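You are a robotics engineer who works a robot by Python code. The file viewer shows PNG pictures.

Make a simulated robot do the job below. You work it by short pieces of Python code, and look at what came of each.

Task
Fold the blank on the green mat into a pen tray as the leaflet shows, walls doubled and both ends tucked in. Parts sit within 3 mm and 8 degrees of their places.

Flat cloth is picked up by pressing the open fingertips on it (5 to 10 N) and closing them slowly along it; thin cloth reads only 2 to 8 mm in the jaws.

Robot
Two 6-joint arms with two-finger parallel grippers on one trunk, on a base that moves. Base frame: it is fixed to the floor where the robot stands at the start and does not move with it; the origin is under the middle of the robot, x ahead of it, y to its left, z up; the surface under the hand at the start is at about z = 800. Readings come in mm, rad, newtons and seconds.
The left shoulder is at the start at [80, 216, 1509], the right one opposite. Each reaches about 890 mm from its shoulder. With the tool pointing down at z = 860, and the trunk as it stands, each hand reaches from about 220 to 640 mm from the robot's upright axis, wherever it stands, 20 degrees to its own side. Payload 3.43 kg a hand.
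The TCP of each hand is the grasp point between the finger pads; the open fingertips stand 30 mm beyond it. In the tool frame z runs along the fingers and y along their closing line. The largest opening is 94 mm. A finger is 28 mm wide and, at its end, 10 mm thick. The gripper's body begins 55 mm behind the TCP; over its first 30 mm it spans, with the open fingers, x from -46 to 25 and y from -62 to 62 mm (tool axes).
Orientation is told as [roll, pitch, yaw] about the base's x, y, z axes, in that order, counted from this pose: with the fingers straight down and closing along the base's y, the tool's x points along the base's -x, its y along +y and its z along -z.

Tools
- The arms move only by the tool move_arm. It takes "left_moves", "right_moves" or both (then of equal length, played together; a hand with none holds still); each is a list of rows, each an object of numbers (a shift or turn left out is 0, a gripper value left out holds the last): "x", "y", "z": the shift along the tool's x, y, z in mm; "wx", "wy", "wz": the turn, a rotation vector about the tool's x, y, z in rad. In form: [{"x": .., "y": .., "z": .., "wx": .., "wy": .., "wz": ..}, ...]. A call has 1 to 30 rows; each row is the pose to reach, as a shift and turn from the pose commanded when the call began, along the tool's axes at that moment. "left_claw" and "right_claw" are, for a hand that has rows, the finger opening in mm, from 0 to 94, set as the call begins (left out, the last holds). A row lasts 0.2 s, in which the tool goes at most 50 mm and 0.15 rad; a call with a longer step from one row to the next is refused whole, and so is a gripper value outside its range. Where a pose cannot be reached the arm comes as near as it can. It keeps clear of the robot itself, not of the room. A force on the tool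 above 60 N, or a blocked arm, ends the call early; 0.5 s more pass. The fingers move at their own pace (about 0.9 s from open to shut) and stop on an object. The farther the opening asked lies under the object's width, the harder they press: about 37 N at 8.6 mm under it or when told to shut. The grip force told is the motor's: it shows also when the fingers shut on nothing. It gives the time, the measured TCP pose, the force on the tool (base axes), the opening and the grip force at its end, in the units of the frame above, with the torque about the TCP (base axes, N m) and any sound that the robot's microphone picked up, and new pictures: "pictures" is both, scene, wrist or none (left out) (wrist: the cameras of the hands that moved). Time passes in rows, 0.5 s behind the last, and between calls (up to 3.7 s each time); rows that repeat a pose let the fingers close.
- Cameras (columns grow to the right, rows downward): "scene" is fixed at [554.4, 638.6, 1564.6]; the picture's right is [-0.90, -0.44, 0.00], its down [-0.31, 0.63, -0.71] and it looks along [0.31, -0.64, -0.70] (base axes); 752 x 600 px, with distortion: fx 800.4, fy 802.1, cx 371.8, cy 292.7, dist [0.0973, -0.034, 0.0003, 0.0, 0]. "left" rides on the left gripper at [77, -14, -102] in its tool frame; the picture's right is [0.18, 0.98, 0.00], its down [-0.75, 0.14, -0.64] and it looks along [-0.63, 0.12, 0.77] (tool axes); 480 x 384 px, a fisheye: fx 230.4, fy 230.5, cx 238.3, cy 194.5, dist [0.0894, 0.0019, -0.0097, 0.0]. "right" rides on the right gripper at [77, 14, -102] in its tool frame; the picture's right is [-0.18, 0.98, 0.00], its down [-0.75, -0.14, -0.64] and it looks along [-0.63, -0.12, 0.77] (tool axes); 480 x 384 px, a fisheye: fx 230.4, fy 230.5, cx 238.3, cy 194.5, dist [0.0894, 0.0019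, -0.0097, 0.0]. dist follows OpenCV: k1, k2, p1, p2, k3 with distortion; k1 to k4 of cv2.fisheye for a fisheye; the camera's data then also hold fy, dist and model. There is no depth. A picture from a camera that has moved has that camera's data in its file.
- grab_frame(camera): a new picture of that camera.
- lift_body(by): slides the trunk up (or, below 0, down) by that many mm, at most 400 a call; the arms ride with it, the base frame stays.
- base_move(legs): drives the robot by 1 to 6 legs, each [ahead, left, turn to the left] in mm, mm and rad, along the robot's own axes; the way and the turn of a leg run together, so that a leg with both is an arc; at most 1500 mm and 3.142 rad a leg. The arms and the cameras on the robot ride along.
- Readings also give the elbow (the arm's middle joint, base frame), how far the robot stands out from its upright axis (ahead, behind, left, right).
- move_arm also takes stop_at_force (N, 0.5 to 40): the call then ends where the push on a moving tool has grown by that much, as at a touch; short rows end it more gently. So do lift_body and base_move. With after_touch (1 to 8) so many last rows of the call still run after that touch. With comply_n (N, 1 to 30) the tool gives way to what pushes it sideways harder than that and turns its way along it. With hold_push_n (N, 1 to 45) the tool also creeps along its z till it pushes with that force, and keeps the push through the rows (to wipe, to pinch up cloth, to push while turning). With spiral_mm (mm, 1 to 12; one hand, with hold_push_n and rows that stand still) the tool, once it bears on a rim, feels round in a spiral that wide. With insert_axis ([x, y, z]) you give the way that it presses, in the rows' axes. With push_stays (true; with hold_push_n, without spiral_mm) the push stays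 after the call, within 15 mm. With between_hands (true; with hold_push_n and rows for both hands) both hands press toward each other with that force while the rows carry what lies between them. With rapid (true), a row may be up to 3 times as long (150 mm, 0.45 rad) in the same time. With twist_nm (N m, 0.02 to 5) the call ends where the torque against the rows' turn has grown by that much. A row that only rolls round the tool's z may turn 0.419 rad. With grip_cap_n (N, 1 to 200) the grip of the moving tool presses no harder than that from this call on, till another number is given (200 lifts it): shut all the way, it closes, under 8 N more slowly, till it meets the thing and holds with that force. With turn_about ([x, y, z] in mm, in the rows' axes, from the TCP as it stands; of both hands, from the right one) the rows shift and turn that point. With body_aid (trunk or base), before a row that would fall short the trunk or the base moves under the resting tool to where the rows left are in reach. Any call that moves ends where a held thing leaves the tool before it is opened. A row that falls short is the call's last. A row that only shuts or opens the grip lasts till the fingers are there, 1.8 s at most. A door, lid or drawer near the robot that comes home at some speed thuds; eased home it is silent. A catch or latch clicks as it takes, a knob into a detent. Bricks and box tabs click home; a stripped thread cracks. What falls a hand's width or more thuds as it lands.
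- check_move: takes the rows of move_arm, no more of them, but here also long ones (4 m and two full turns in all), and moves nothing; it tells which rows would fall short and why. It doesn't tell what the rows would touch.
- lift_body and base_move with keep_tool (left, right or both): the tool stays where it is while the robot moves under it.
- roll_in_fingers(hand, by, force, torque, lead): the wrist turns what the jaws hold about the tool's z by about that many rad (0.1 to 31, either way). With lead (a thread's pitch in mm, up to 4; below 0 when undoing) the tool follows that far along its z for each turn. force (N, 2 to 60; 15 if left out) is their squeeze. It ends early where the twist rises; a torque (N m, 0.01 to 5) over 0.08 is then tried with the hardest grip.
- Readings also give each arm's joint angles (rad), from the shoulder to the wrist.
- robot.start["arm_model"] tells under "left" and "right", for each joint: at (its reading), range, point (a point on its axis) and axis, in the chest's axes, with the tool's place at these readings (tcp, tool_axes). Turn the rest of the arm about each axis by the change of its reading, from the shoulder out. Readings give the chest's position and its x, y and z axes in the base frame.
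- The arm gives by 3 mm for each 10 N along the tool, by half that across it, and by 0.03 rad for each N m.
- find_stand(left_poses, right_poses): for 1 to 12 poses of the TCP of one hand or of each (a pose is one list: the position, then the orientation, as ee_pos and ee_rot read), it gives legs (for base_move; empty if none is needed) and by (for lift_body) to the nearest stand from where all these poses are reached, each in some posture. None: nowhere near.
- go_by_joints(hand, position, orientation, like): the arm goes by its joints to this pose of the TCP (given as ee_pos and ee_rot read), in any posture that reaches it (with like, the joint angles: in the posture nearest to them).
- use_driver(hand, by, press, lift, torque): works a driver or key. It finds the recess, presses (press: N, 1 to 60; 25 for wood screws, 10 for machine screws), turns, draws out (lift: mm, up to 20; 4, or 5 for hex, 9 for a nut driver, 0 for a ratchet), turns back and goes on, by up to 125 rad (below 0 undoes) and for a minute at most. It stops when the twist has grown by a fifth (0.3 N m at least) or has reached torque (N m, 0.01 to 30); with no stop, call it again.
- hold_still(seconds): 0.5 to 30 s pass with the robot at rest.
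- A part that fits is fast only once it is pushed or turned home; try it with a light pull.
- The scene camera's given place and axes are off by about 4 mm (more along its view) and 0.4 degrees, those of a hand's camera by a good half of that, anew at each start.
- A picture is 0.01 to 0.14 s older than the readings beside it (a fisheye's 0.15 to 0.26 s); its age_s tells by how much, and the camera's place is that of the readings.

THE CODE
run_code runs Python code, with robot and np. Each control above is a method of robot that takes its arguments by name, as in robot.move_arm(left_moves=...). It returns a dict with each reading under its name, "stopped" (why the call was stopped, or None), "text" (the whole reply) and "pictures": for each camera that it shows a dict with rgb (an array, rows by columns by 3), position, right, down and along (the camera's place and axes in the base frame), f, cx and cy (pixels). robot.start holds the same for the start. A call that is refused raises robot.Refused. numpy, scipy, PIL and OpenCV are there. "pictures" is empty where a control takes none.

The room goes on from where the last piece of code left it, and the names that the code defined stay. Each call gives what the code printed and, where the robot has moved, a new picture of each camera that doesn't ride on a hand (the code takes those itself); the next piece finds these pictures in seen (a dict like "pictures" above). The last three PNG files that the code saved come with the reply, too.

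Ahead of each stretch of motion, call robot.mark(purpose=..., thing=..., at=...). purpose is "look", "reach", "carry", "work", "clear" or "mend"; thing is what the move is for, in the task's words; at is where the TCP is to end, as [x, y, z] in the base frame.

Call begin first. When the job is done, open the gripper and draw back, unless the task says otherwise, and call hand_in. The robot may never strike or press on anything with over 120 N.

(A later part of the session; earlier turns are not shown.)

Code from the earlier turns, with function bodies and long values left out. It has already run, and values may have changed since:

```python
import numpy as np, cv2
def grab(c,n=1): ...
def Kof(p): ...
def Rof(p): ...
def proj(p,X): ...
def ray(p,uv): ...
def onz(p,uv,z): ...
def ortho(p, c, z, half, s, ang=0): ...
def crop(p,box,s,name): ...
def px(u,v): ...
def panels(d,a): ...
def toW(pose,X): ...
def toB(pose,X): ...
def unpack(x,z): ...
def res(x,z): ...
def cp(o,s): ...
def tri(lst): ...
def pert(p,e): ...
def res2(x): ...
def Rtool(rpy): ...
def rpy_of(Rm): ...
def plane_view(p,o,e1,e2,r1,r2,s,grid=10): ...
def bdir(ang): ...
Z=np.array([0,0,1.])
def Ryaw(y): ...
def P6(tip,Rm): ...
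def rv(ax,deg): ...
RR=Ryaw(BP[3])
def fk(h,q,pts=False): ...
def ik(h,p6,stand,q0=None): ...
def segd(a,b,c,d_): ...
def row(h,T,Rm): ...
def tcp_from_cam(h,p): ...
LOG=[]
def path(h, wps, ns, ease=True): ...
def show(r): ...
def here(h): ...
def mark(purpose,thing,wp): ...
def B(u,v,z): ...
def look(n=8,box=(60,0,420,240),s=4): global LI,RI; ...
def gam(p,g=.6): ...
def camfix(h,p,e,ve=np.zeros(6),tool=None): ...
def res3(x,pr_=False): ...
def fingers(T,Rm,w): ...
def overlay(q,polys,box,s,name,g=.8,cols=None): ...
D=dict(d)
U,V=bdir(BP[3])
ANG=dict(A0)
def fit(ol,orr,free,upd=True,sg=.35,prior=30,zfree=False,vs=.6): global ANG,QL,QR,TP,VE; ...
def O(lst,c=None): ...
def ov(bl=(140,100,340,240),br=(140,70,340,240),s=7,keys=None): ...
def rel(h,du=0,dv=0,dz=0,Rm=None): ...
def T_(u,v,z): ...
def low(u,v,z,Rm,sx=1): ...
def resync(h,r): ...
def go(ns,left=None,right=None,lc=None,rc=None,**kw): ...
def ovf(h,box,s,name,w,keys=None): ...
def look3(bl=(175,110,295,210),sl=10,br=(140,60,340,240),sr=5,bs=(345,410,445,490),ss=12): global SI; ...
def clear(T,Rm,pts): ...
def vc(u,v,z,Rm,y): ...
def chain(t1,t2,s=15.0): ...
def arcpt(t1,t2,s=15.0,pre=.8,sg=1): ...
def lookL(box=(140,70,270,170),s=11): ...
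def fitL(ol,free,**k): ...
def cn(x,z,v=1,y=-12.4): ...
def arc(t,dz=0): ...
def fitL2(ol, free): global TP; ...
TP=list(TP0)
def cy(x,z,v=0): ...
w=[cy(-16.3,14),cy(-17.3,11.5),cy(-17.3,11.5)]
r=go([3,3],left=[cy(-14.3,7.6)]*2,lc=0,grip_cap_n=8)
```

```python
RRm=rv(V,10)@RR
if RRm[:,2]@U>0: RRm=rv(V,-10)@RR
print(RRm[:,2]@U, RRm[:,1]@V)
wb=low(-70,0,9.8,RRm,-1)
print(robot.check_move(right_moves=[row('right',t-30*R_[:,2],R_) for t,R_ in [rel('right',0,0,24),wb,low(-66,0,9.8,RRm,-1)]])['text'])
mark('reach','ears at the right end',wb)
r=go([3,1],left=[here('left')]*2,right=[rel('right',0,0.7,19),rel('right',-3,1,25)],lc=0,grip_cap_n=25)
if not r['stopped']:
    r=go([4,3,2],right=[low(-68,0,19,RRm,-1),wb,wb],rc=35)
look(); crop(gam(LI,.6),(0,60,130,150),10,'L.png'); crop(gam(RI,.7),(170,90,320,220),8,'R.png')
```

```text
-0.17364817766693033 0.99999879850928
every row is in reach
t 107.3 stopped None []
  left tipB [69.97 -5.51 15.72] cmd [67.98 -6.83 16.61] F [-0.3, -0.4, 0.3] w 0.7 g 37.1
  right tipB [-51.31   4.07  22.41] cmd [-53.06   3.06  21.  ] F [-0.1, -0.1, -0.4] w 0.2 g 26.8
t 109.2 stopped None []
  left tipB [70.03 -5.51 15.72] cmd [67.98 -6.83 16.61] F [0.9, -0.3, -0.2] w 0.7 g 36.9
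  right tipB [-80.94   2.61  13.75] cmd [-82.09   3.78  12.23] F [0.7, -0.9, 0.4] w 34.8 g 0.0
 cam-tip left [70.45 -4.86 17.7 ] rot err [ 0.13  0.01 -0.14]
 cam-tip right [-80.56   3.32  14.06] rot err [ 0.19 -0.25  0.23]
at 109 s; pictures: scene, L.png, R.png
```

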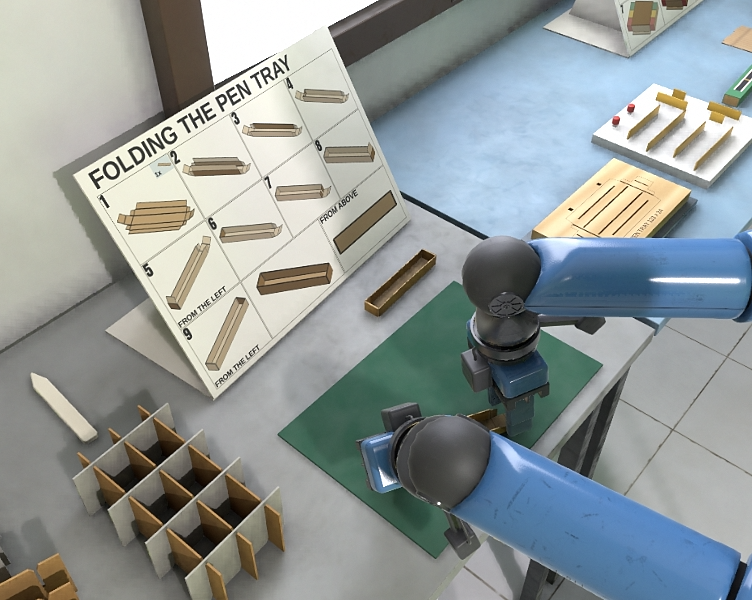

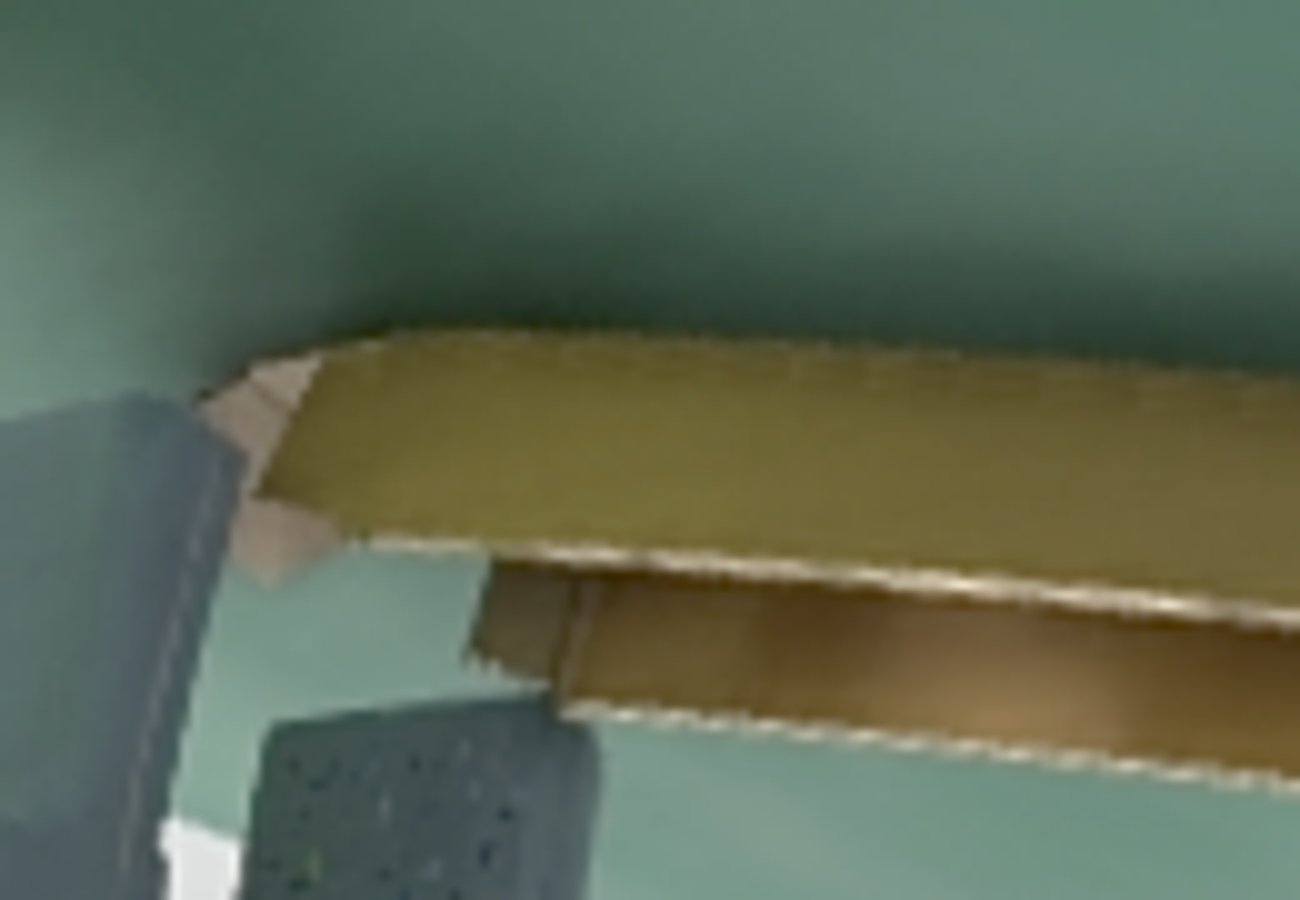

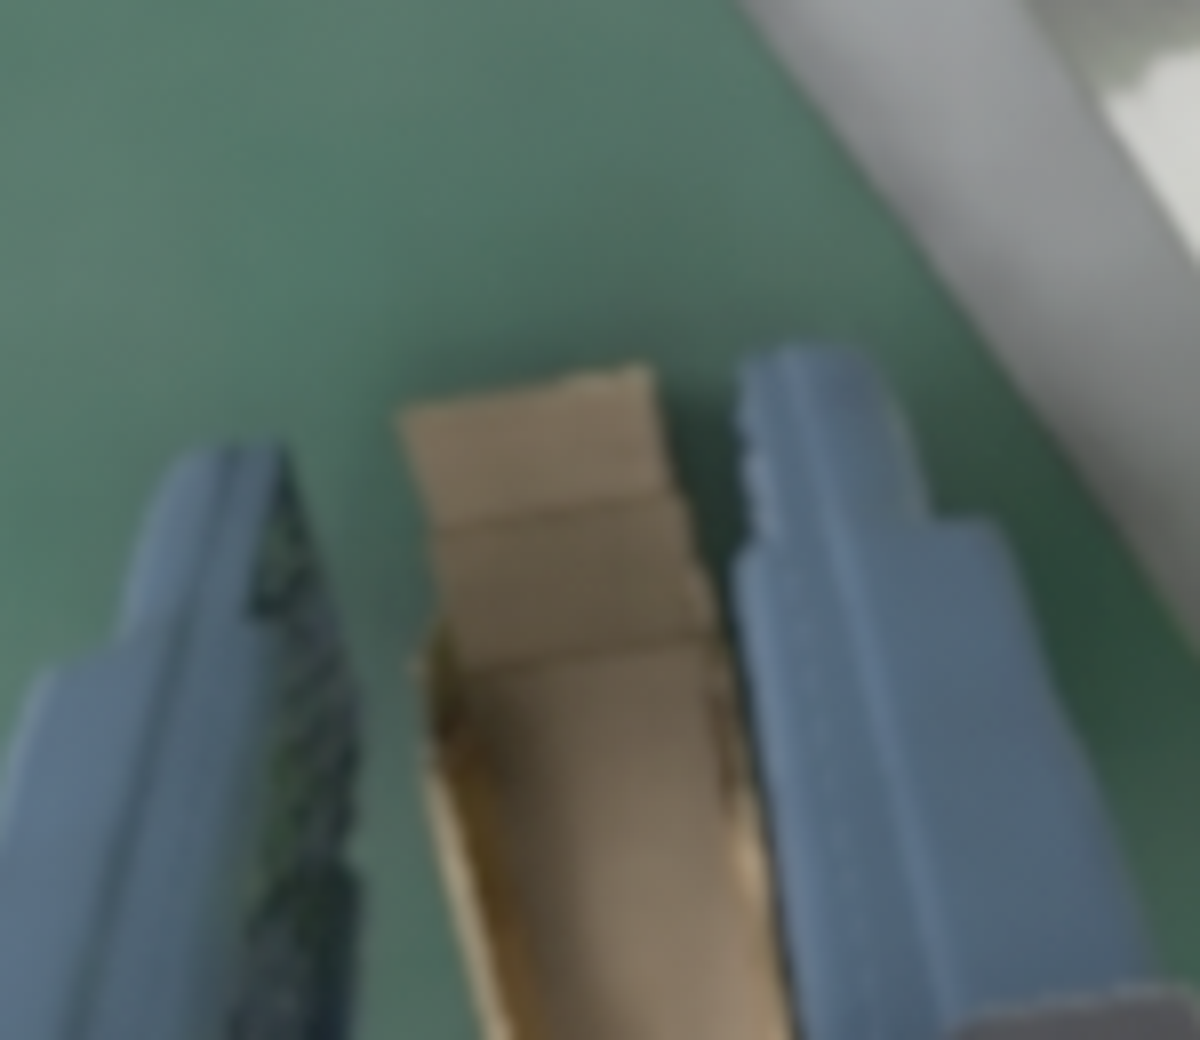

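```python
cl=cp((0,60),10); cr=cp((170,90),8)
ol=O([('eNB',2,256,495),('eNB',3,325,352),('eFB',2,468,658),('iB',3,270,587),('wF',2,556,710),('iN',(0,1),1290,622),('iF',(0,1),1290,785),('iN',(0,1),400,543),('floor',(2,3),1290,375),('floor',(2,3),500,329)],cl)
orr=O([('iB',3,398,412),('iB',2,648,366),('wB',3,430,538),('wB',2,682,493),('floor',(1,2),570,655),('iF',(0,1),497,1030),('iF',(0,1),440,810),('iN',(0,1),748,855),('eFB',2,422,660)],cr)
crop(gam(LI,.6),(160,70,290,180),10,'S.png')
ol+=O([('floor',3,868,450),('iN',(0,1),10,560),('iF',(0,1),10,727),('iF',(0,1),540,798),('iN',(0,1),560,637)],cp((160,70),10))
ANG.update(wA=np.radians(90),iA=np.radians(175),eNA=np.radians(92),eFA=np.radians(92))
out=fit(ol,orr,['wB','iB','wN','wF','eNB','eFB'],vs=1.5)
ovf('left',(0,60,260,170),5,'L.png',.7); ovf('right',(170,90,320,220),8,'R.png',34.8)
```

```text
tray [716.41 128.92 804.29] inB [ 4.55  3.92 -0.  ] yaw 46.72 {'wB': (8.9, 1.4), 'iB': (16.2, 2.6), 'wN': (87.8, 0.8), 'wF': (82.3, 0.9), 'eNB': (-2.2, 2.1), 'eFB': (5.6, 1.9)}
  left tip in tray [65.71 -9.24 16.56] cmd [ 63.44 -10.69  16.61] dv [ 0.25 -0.5  -1.14]
  right tip in tray [-84.93  -0.18  16.2 ] cmd [-86.64  -0.23  12.23] dv [-0.26  0.49  2.14]
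left pad tip corners [[66.0, 1.5, 7.6], [66.1, -20.0, 25.6]] [[65.3, 1.5, 7.6], [65.4, -20.0, 25.6]]
right pad tip corners [[-98.7, 17.3, 18.5], [-71.1, 17.2, 13.8]] [[-98.8, -17.5, 18.6], [-71.2, -17.6, 13.9]]
at 109 s; pictures: S.png, L.png, R.png
```

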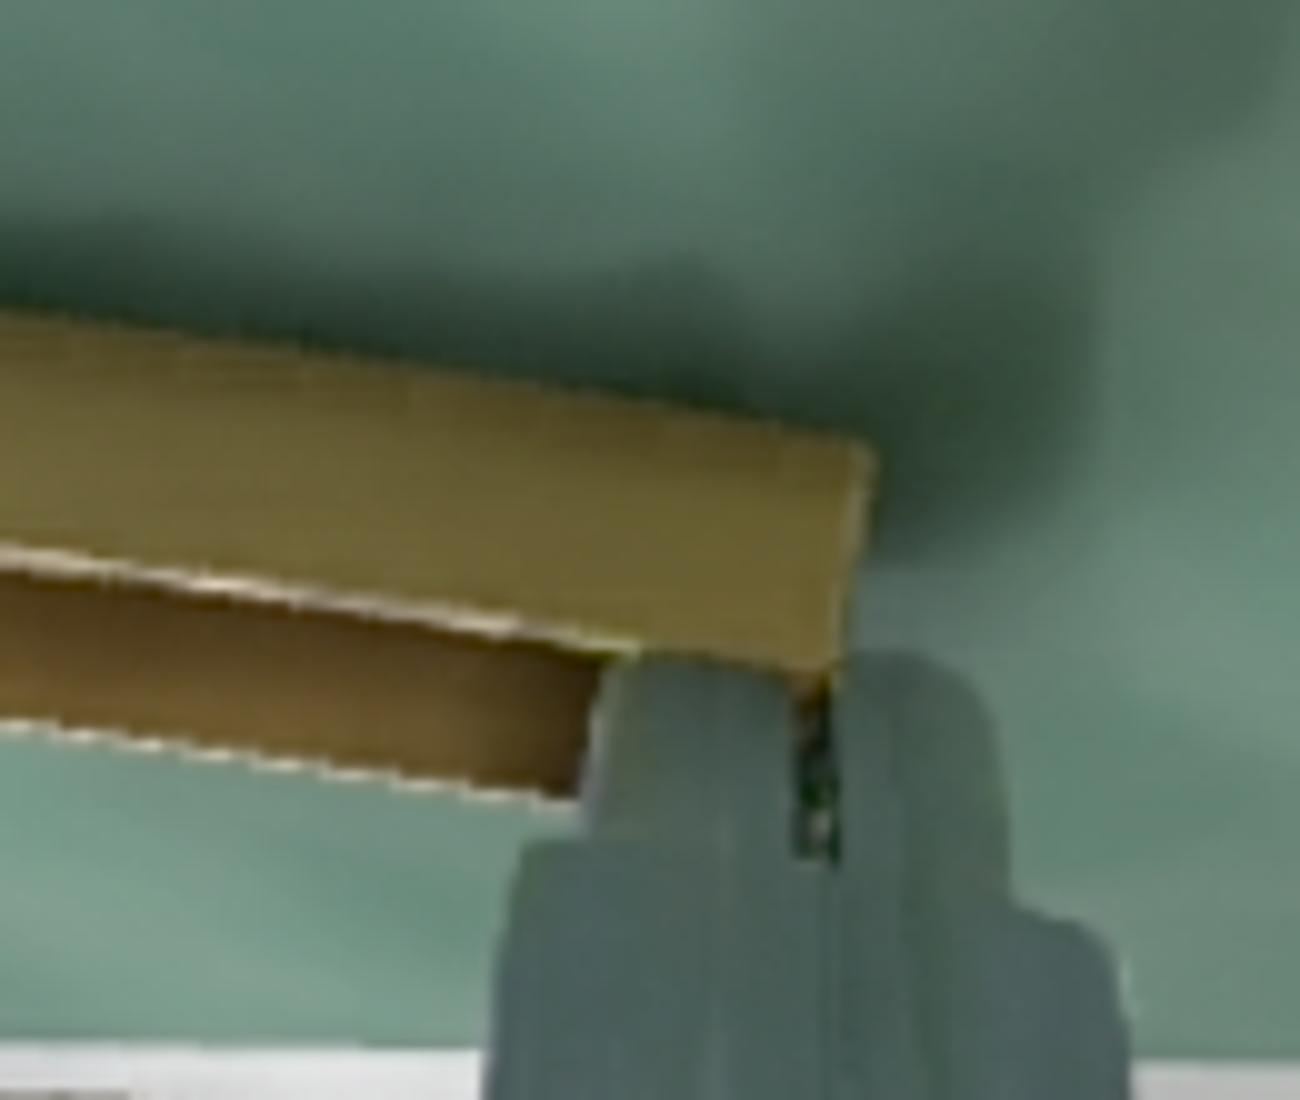

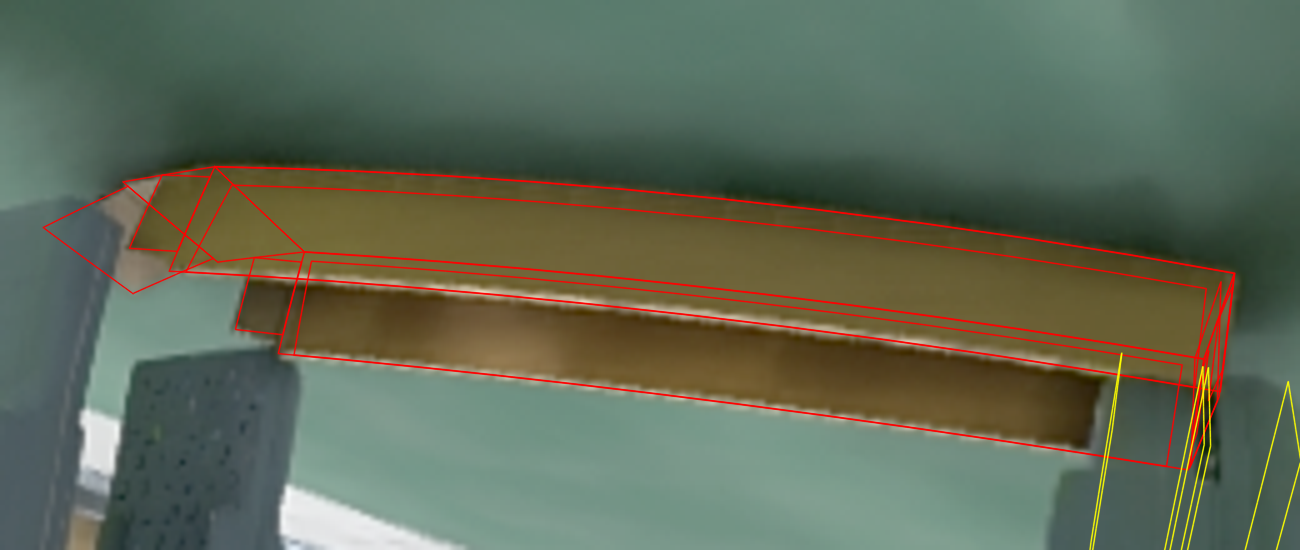

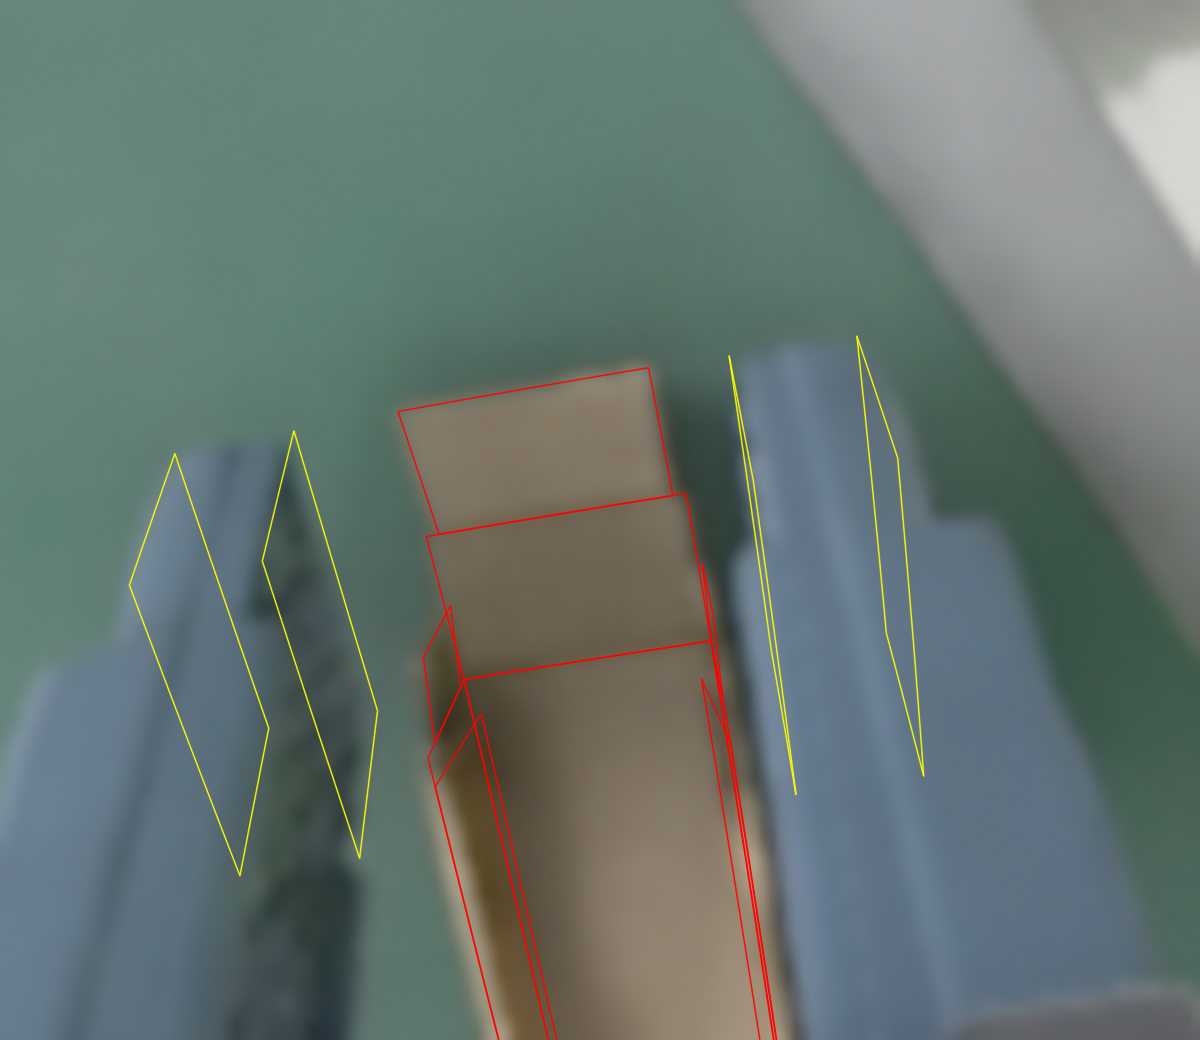

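```python
def ovx(T,Rm,w,box=(0,70,80,150),s=14,name='L.png'):
    pn=[toW(TP,v) for k,v in panels(D,ANG).items()]; f=fingers(T,Rm,w)
    overlay(QL,pn+f,box,s,name,.6,[(255,0,0)]*len(pn)+[(255,255,0)]*len(f))
    print('pad tip corners',toB(TP,f[0][1:3]).round(1).tolist(),toB(TP,f[2][1:3]).round(1).tolist())
ovx(out['right'],RRm,34.8)
ovx(out['right']-2.3*Z,RRm,34.8,name='R.png')
```

```text
pad tip corners [[-98.8, 17.3, 18.6], [-71.3, 17.3, 13.8]] [[-98.9, -17.5, 18.7], [-71.3, -17.5, 13.8]]
pad tip corners [[-98.8, 17.3, 16.3], [-71.3, 17.3, 11.5]] [[-98.9, -17.5, 16.4], [-71.3, -17.5, 11.5]]
at 109 s; pictures: L.png, R.png
```

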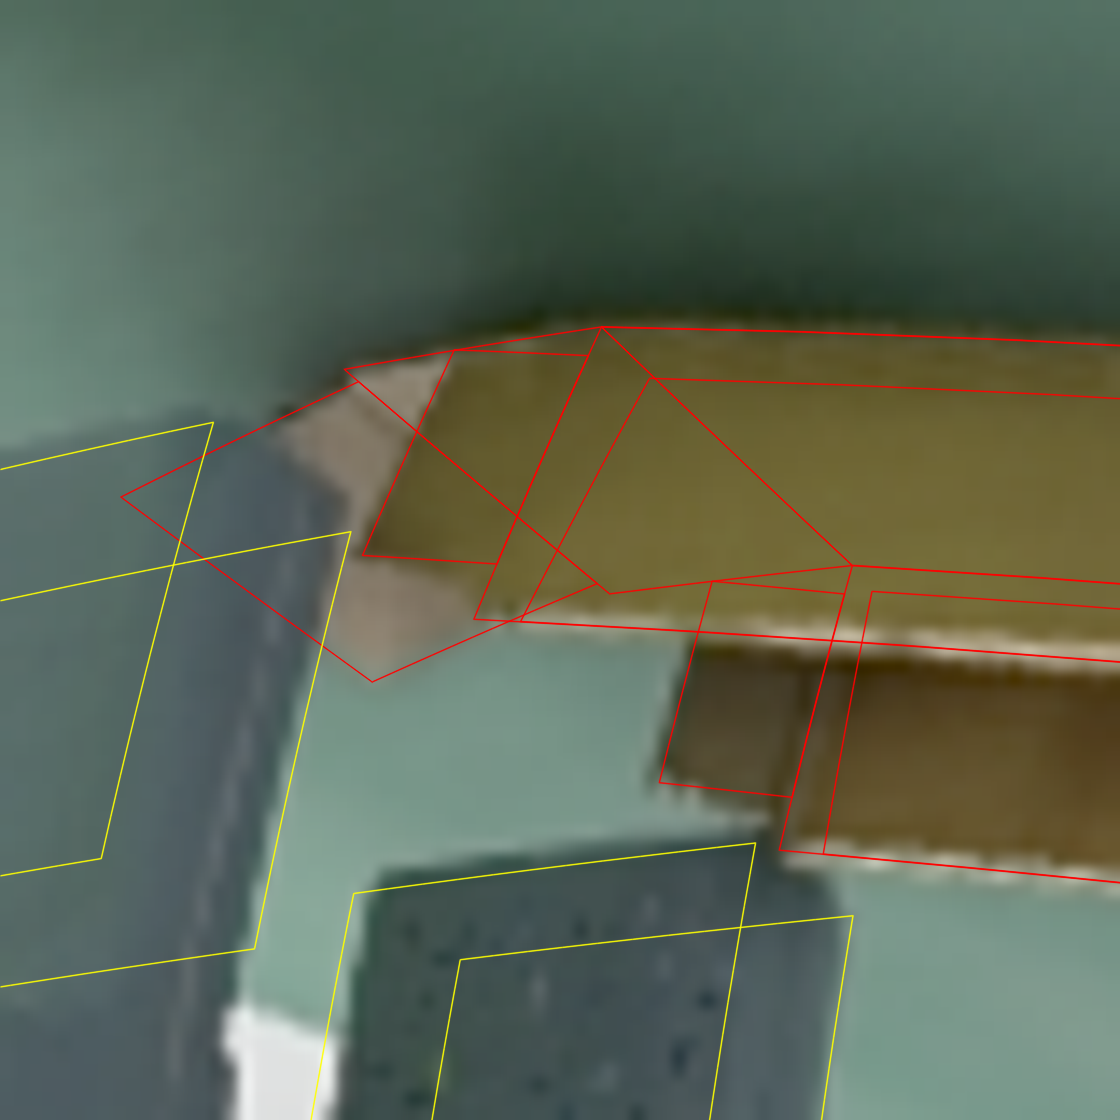

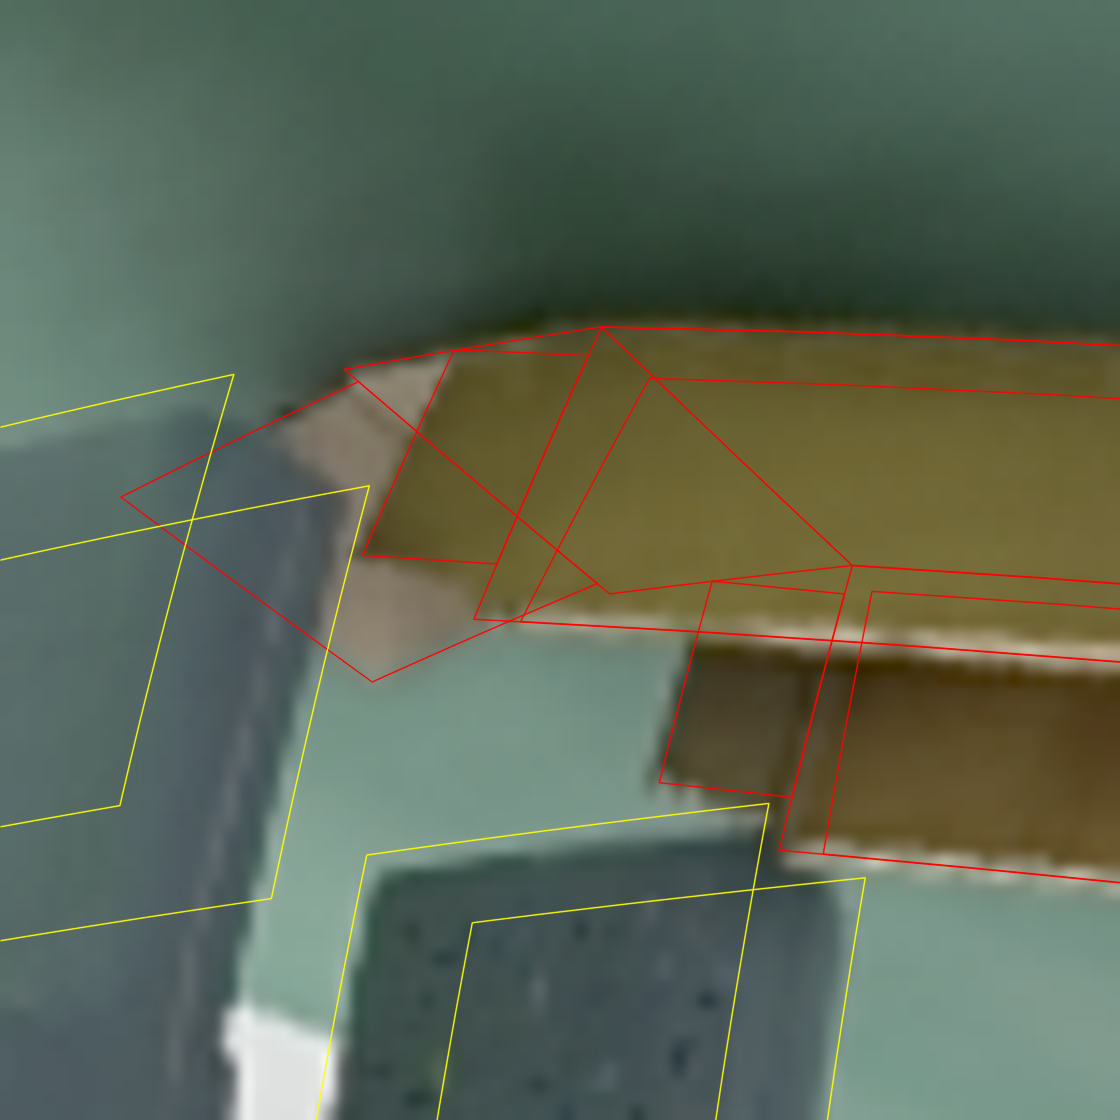

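```python
w1=rel('right',1.0,0,-4.2)
mark('work','ears at the right end',rel('right',4.5,0,-4.2))
r=go([3],right=[w1],rc=30)
r=go([5],right=[here('right')],rc=16,grip_cap_n=6)
def lookB():
    look(); crop(gam(LI,.6),(0,70,100,150),12,'L.png'); crop(gam(RI,.6),(190,110,300,220),10,'R.png')
lookB()
```

```text
t 110.2 stopped None []
  left tipB [69.97 -5.51 15.72] cmd [67.98 -6.83 16.61] F [-0.2, -0.6, 0.8] w 0.7 g 37.0
  right tipB [-79.63   3.84   9.85] cmd [-81.09   3.78   8.03] F [-0.3, 0.0, 0.5] w 30.1 g 0.0
t 112.2 stopped None []
  left tipB [69.97 -5.51 15.72] cmd [67.98 -6.83 16.61] F [0.0, -0.9, 0.4] w 0.7 g 37.3
  right tipB [-79.42   3.62   9.65] cmd [-81.09   3.78   8.03] F [-0.4, 0.3, 0.7] w 17.3 g 0.0
 cam-tip left [70.45 -4.86 17.61] rot err [ 0.14  0.   -0.15]
 cam-tip right [-80.26   3.81   9.43] rot err [ 0.18 -0.22  0.23]
at 112 s; pictures: scene, L.png, R.png
```

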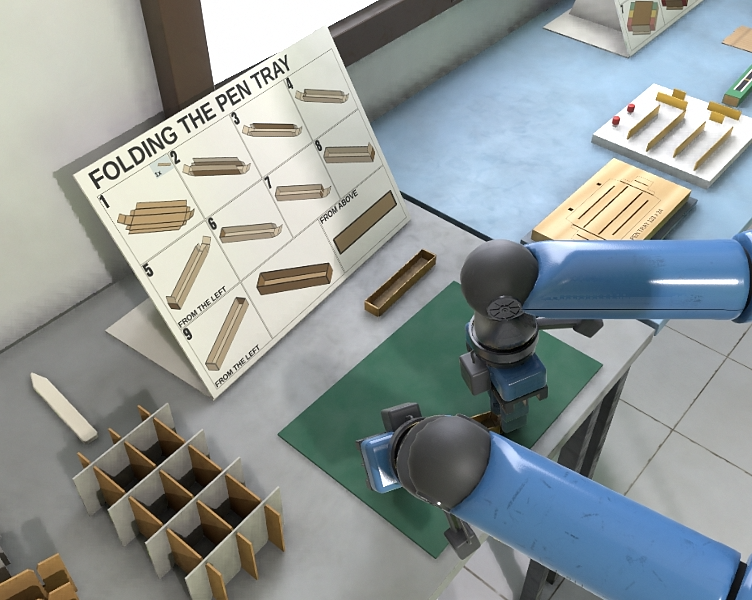

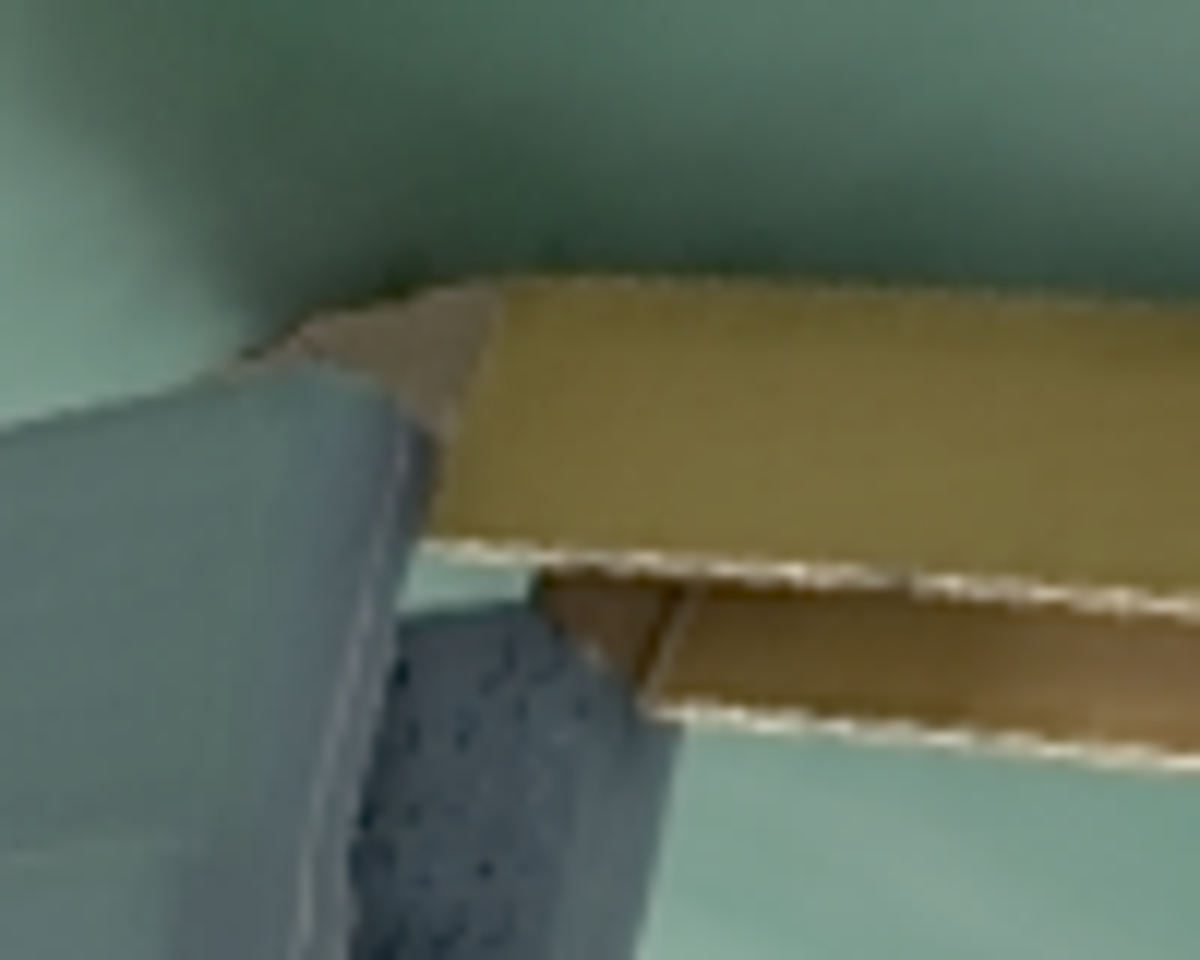

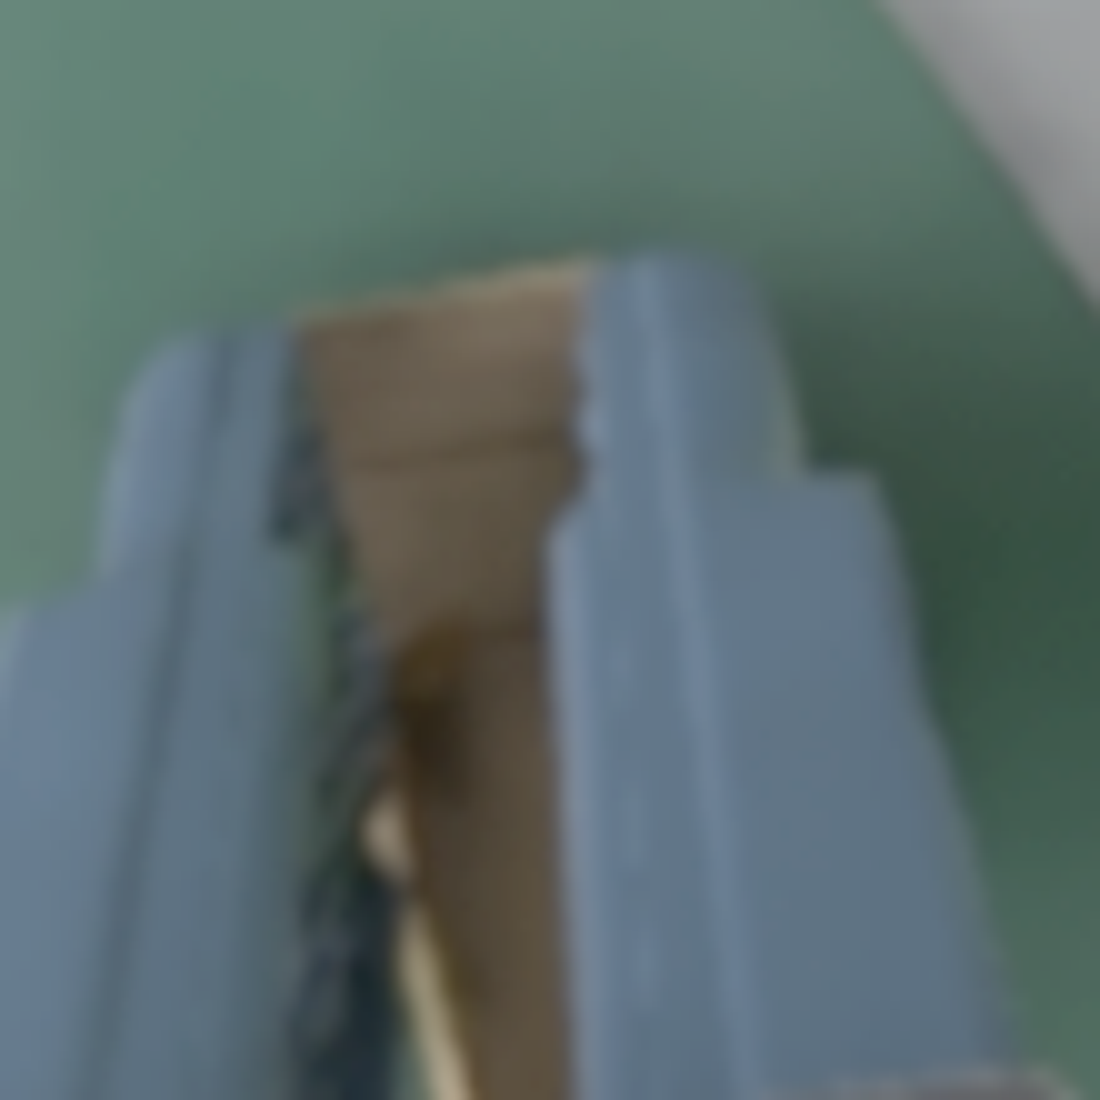

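```python
r=go([6,4,3],right=[rel('right',1.0),rel('right',3.3),rel('right',3.3)],rc=5)
lookB(); print(r['right_mean force'],r['left_mean force'])
```

```text
t 115.8 stopped None []
  left tipB [70.06 -5.44 15.72] cmd [67.98 -6.83 16.61] F [0.2, 1.3, -0.1] w 0.7 g 37.7
  right tipB [-77.54   3.69  10.55] cmd [-77.79   3.78   8.03] F [0.2, -0.7, 0.0] w 6.1 g 0.1
 cam-tip left [70.64 -4.79 17.68] rot err [ 0.12  0.02 -0.11]
 cam-tip right [-78.53   4.71  11.1 ] rot err [ 0.06 -0.12  0.26]
[-0.2, -0.38, 0.44] [-0.07, 0.41, 0.07]
at 116 s; pictures: scene, L.png, R.png
```

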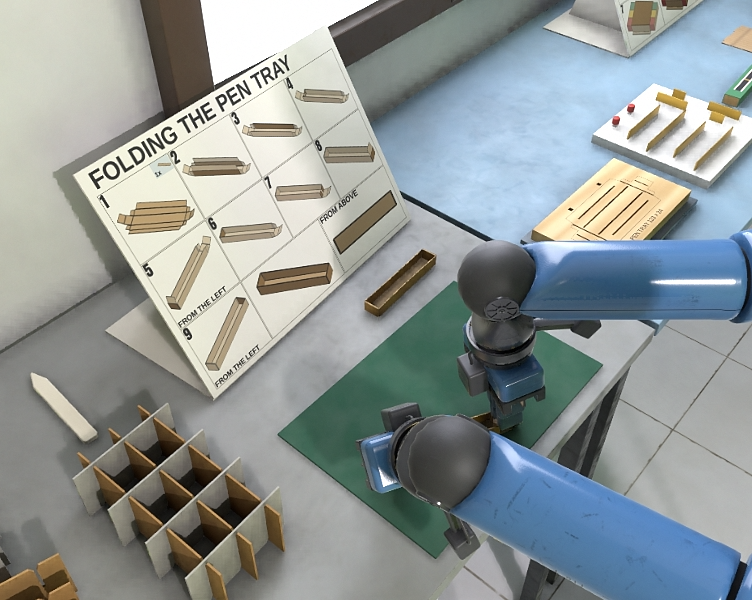

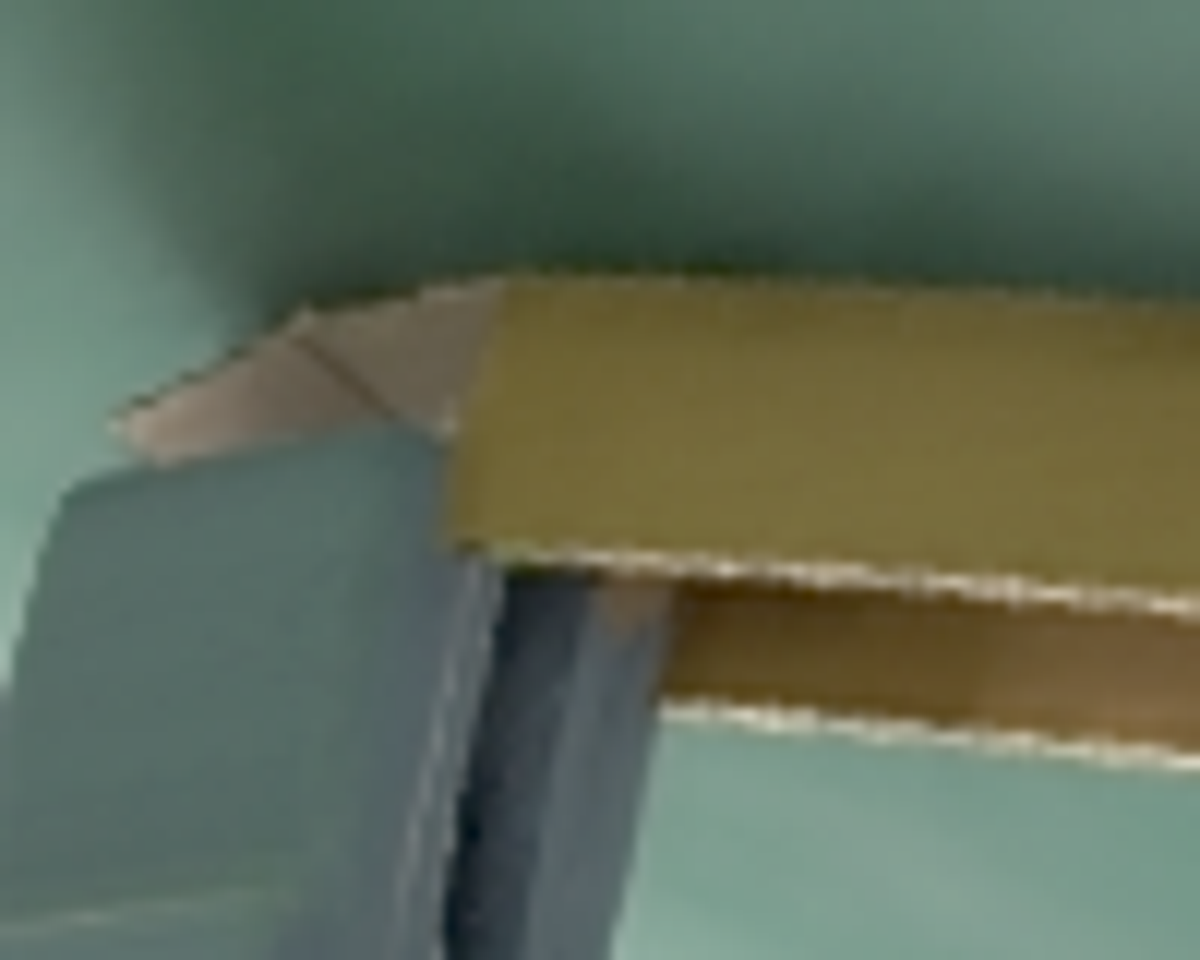

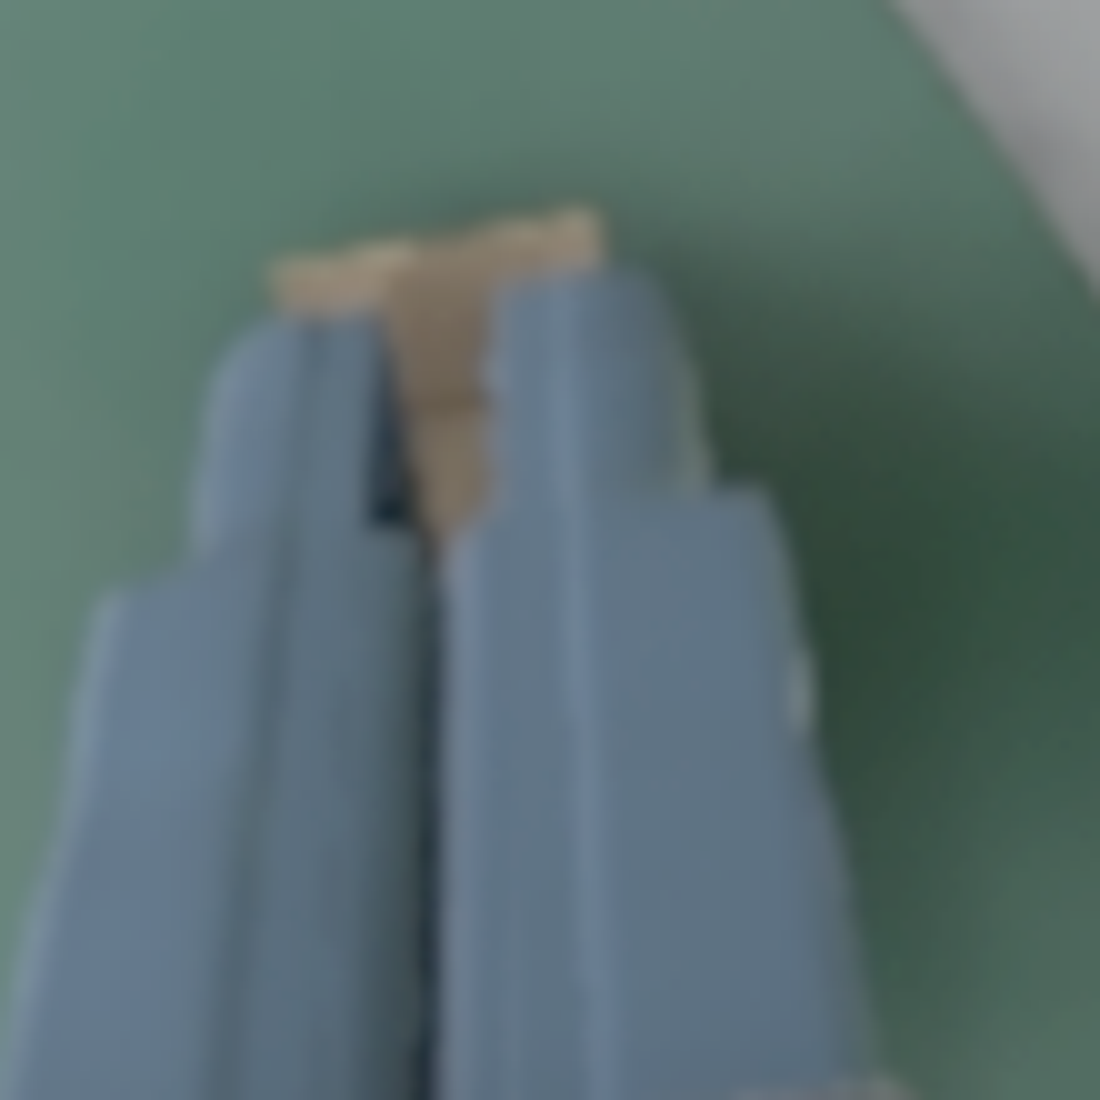

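```python
r=go([4,3,2],right=[here('right'),rel('right',1.5),rel('right',1.5)],rc=0)
lookB(); print(r['right_mean force'],r['left_mean force'])
crop(gam(LI,.5),(25,95,75,140),24,'L.png')
```

```text
t 118.2 stopped None []
  left tipB [70.65 -5.67 15.72] cmd [67.98 -6.83 16.61] F [2.5, 0.7, -0.3] w 0.7 g 37.4
  right tipB [-76.41   4.51   9.56] cmd [-76.29   3.78   8.03] F [-2.6, -0.3, 0.6] w 0.0 g 7.3
 cam-tip left [71.16 -5.08 17.69] rot err [-0.03 -0.02 -0.13]
 cam-tip right [-77.11   3.15  10.58] rot err [ 0.07 -0.1   0.15]
[-2.15, -1.32, 0.33] [1.91, 1.21, -0.3]
at 118 s; pictures: scene, R.png, L.png
```

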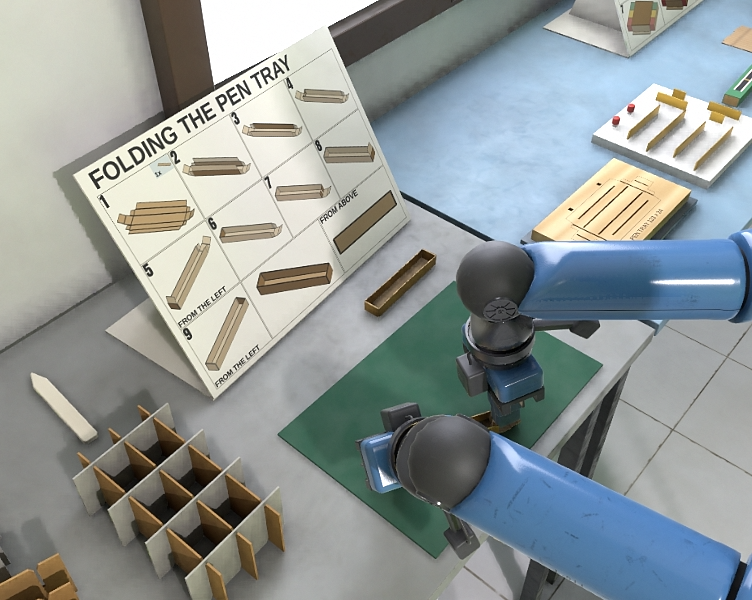

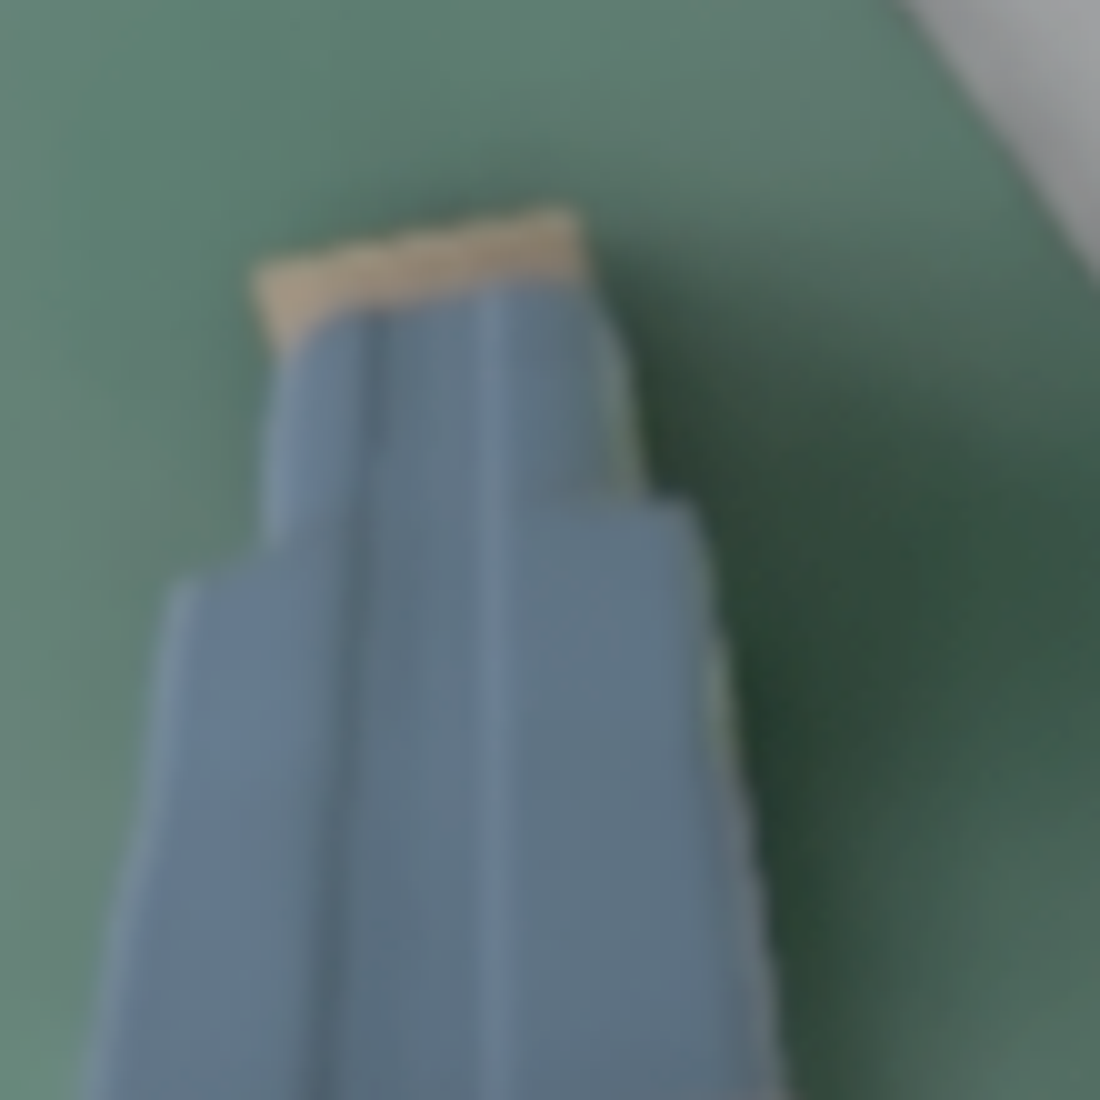

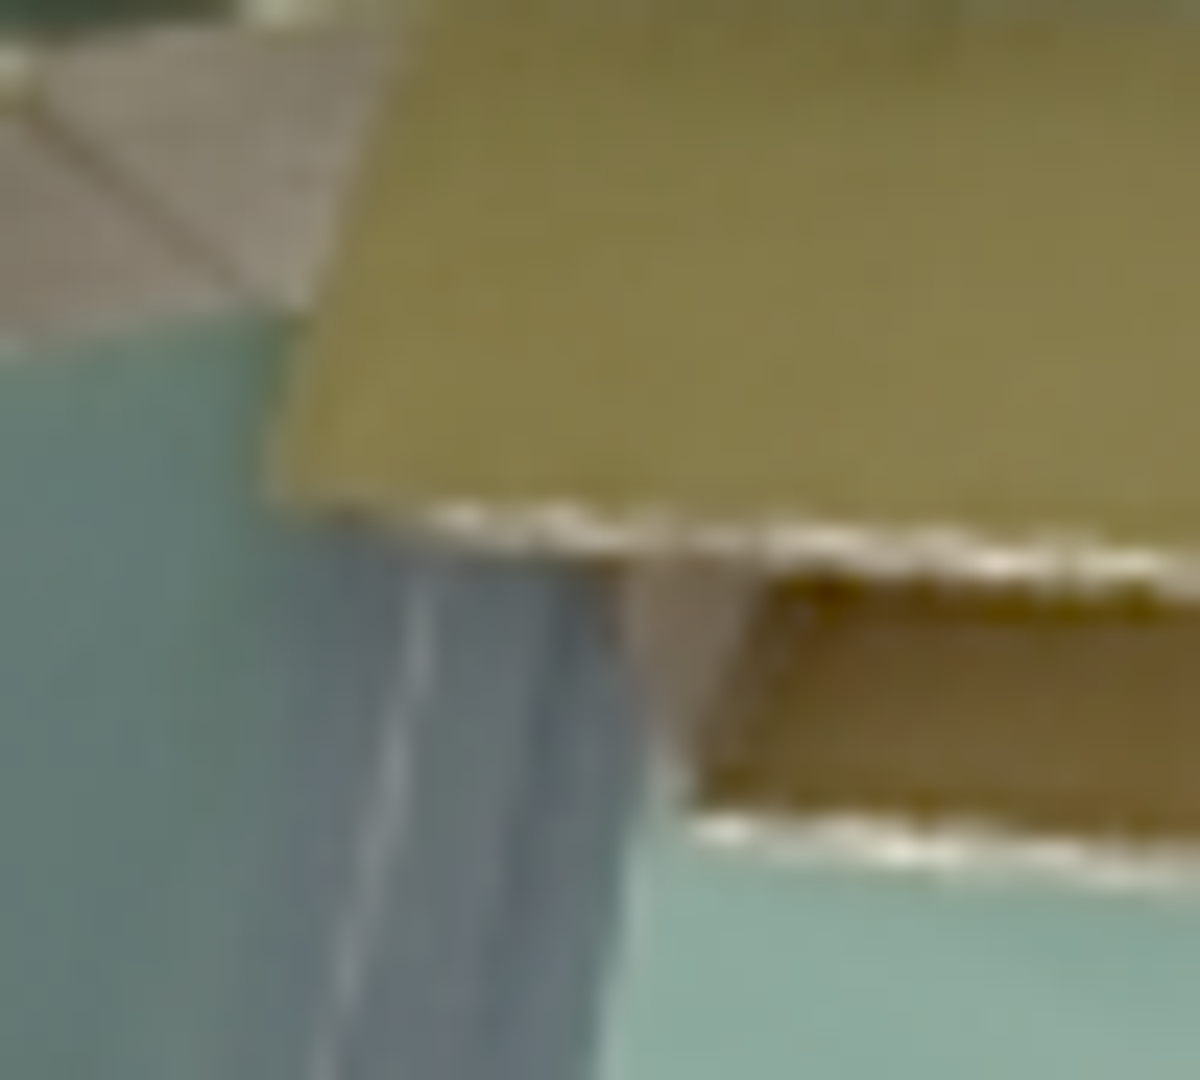

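```python
w=[rel('right',-9,0,6)]*2
mark('clear','ears at the right end',w[-1])
r=go([3,6],right=w,rc=8)
lookB(); crop(gam(LI,.5),(5,85,75,140),18,'L.png')
```

```text
t 120.1 stopped None []
  left tipB [70.17 -5.73 17.02] cmd [67.98 -6.83 16.61] F [0.1, -0.3, -1.0] w 0.7 g 37.0
  right tipB [-85.26   4.29  14.76] cmd [-85.29   3.78  14.03] F [-0.6, 0.8, 0.3] w 7.9 g 0.1
 cam-tip left [69.35 -4.69 18.79] rot err [ 0.19  0.01 -0.16]
 cam-tip right [-83.85   4.56  17.25] rot err [ 0.03 -0.07  0.11]
at 120 s; pictures: scene, R.png, L.png
```

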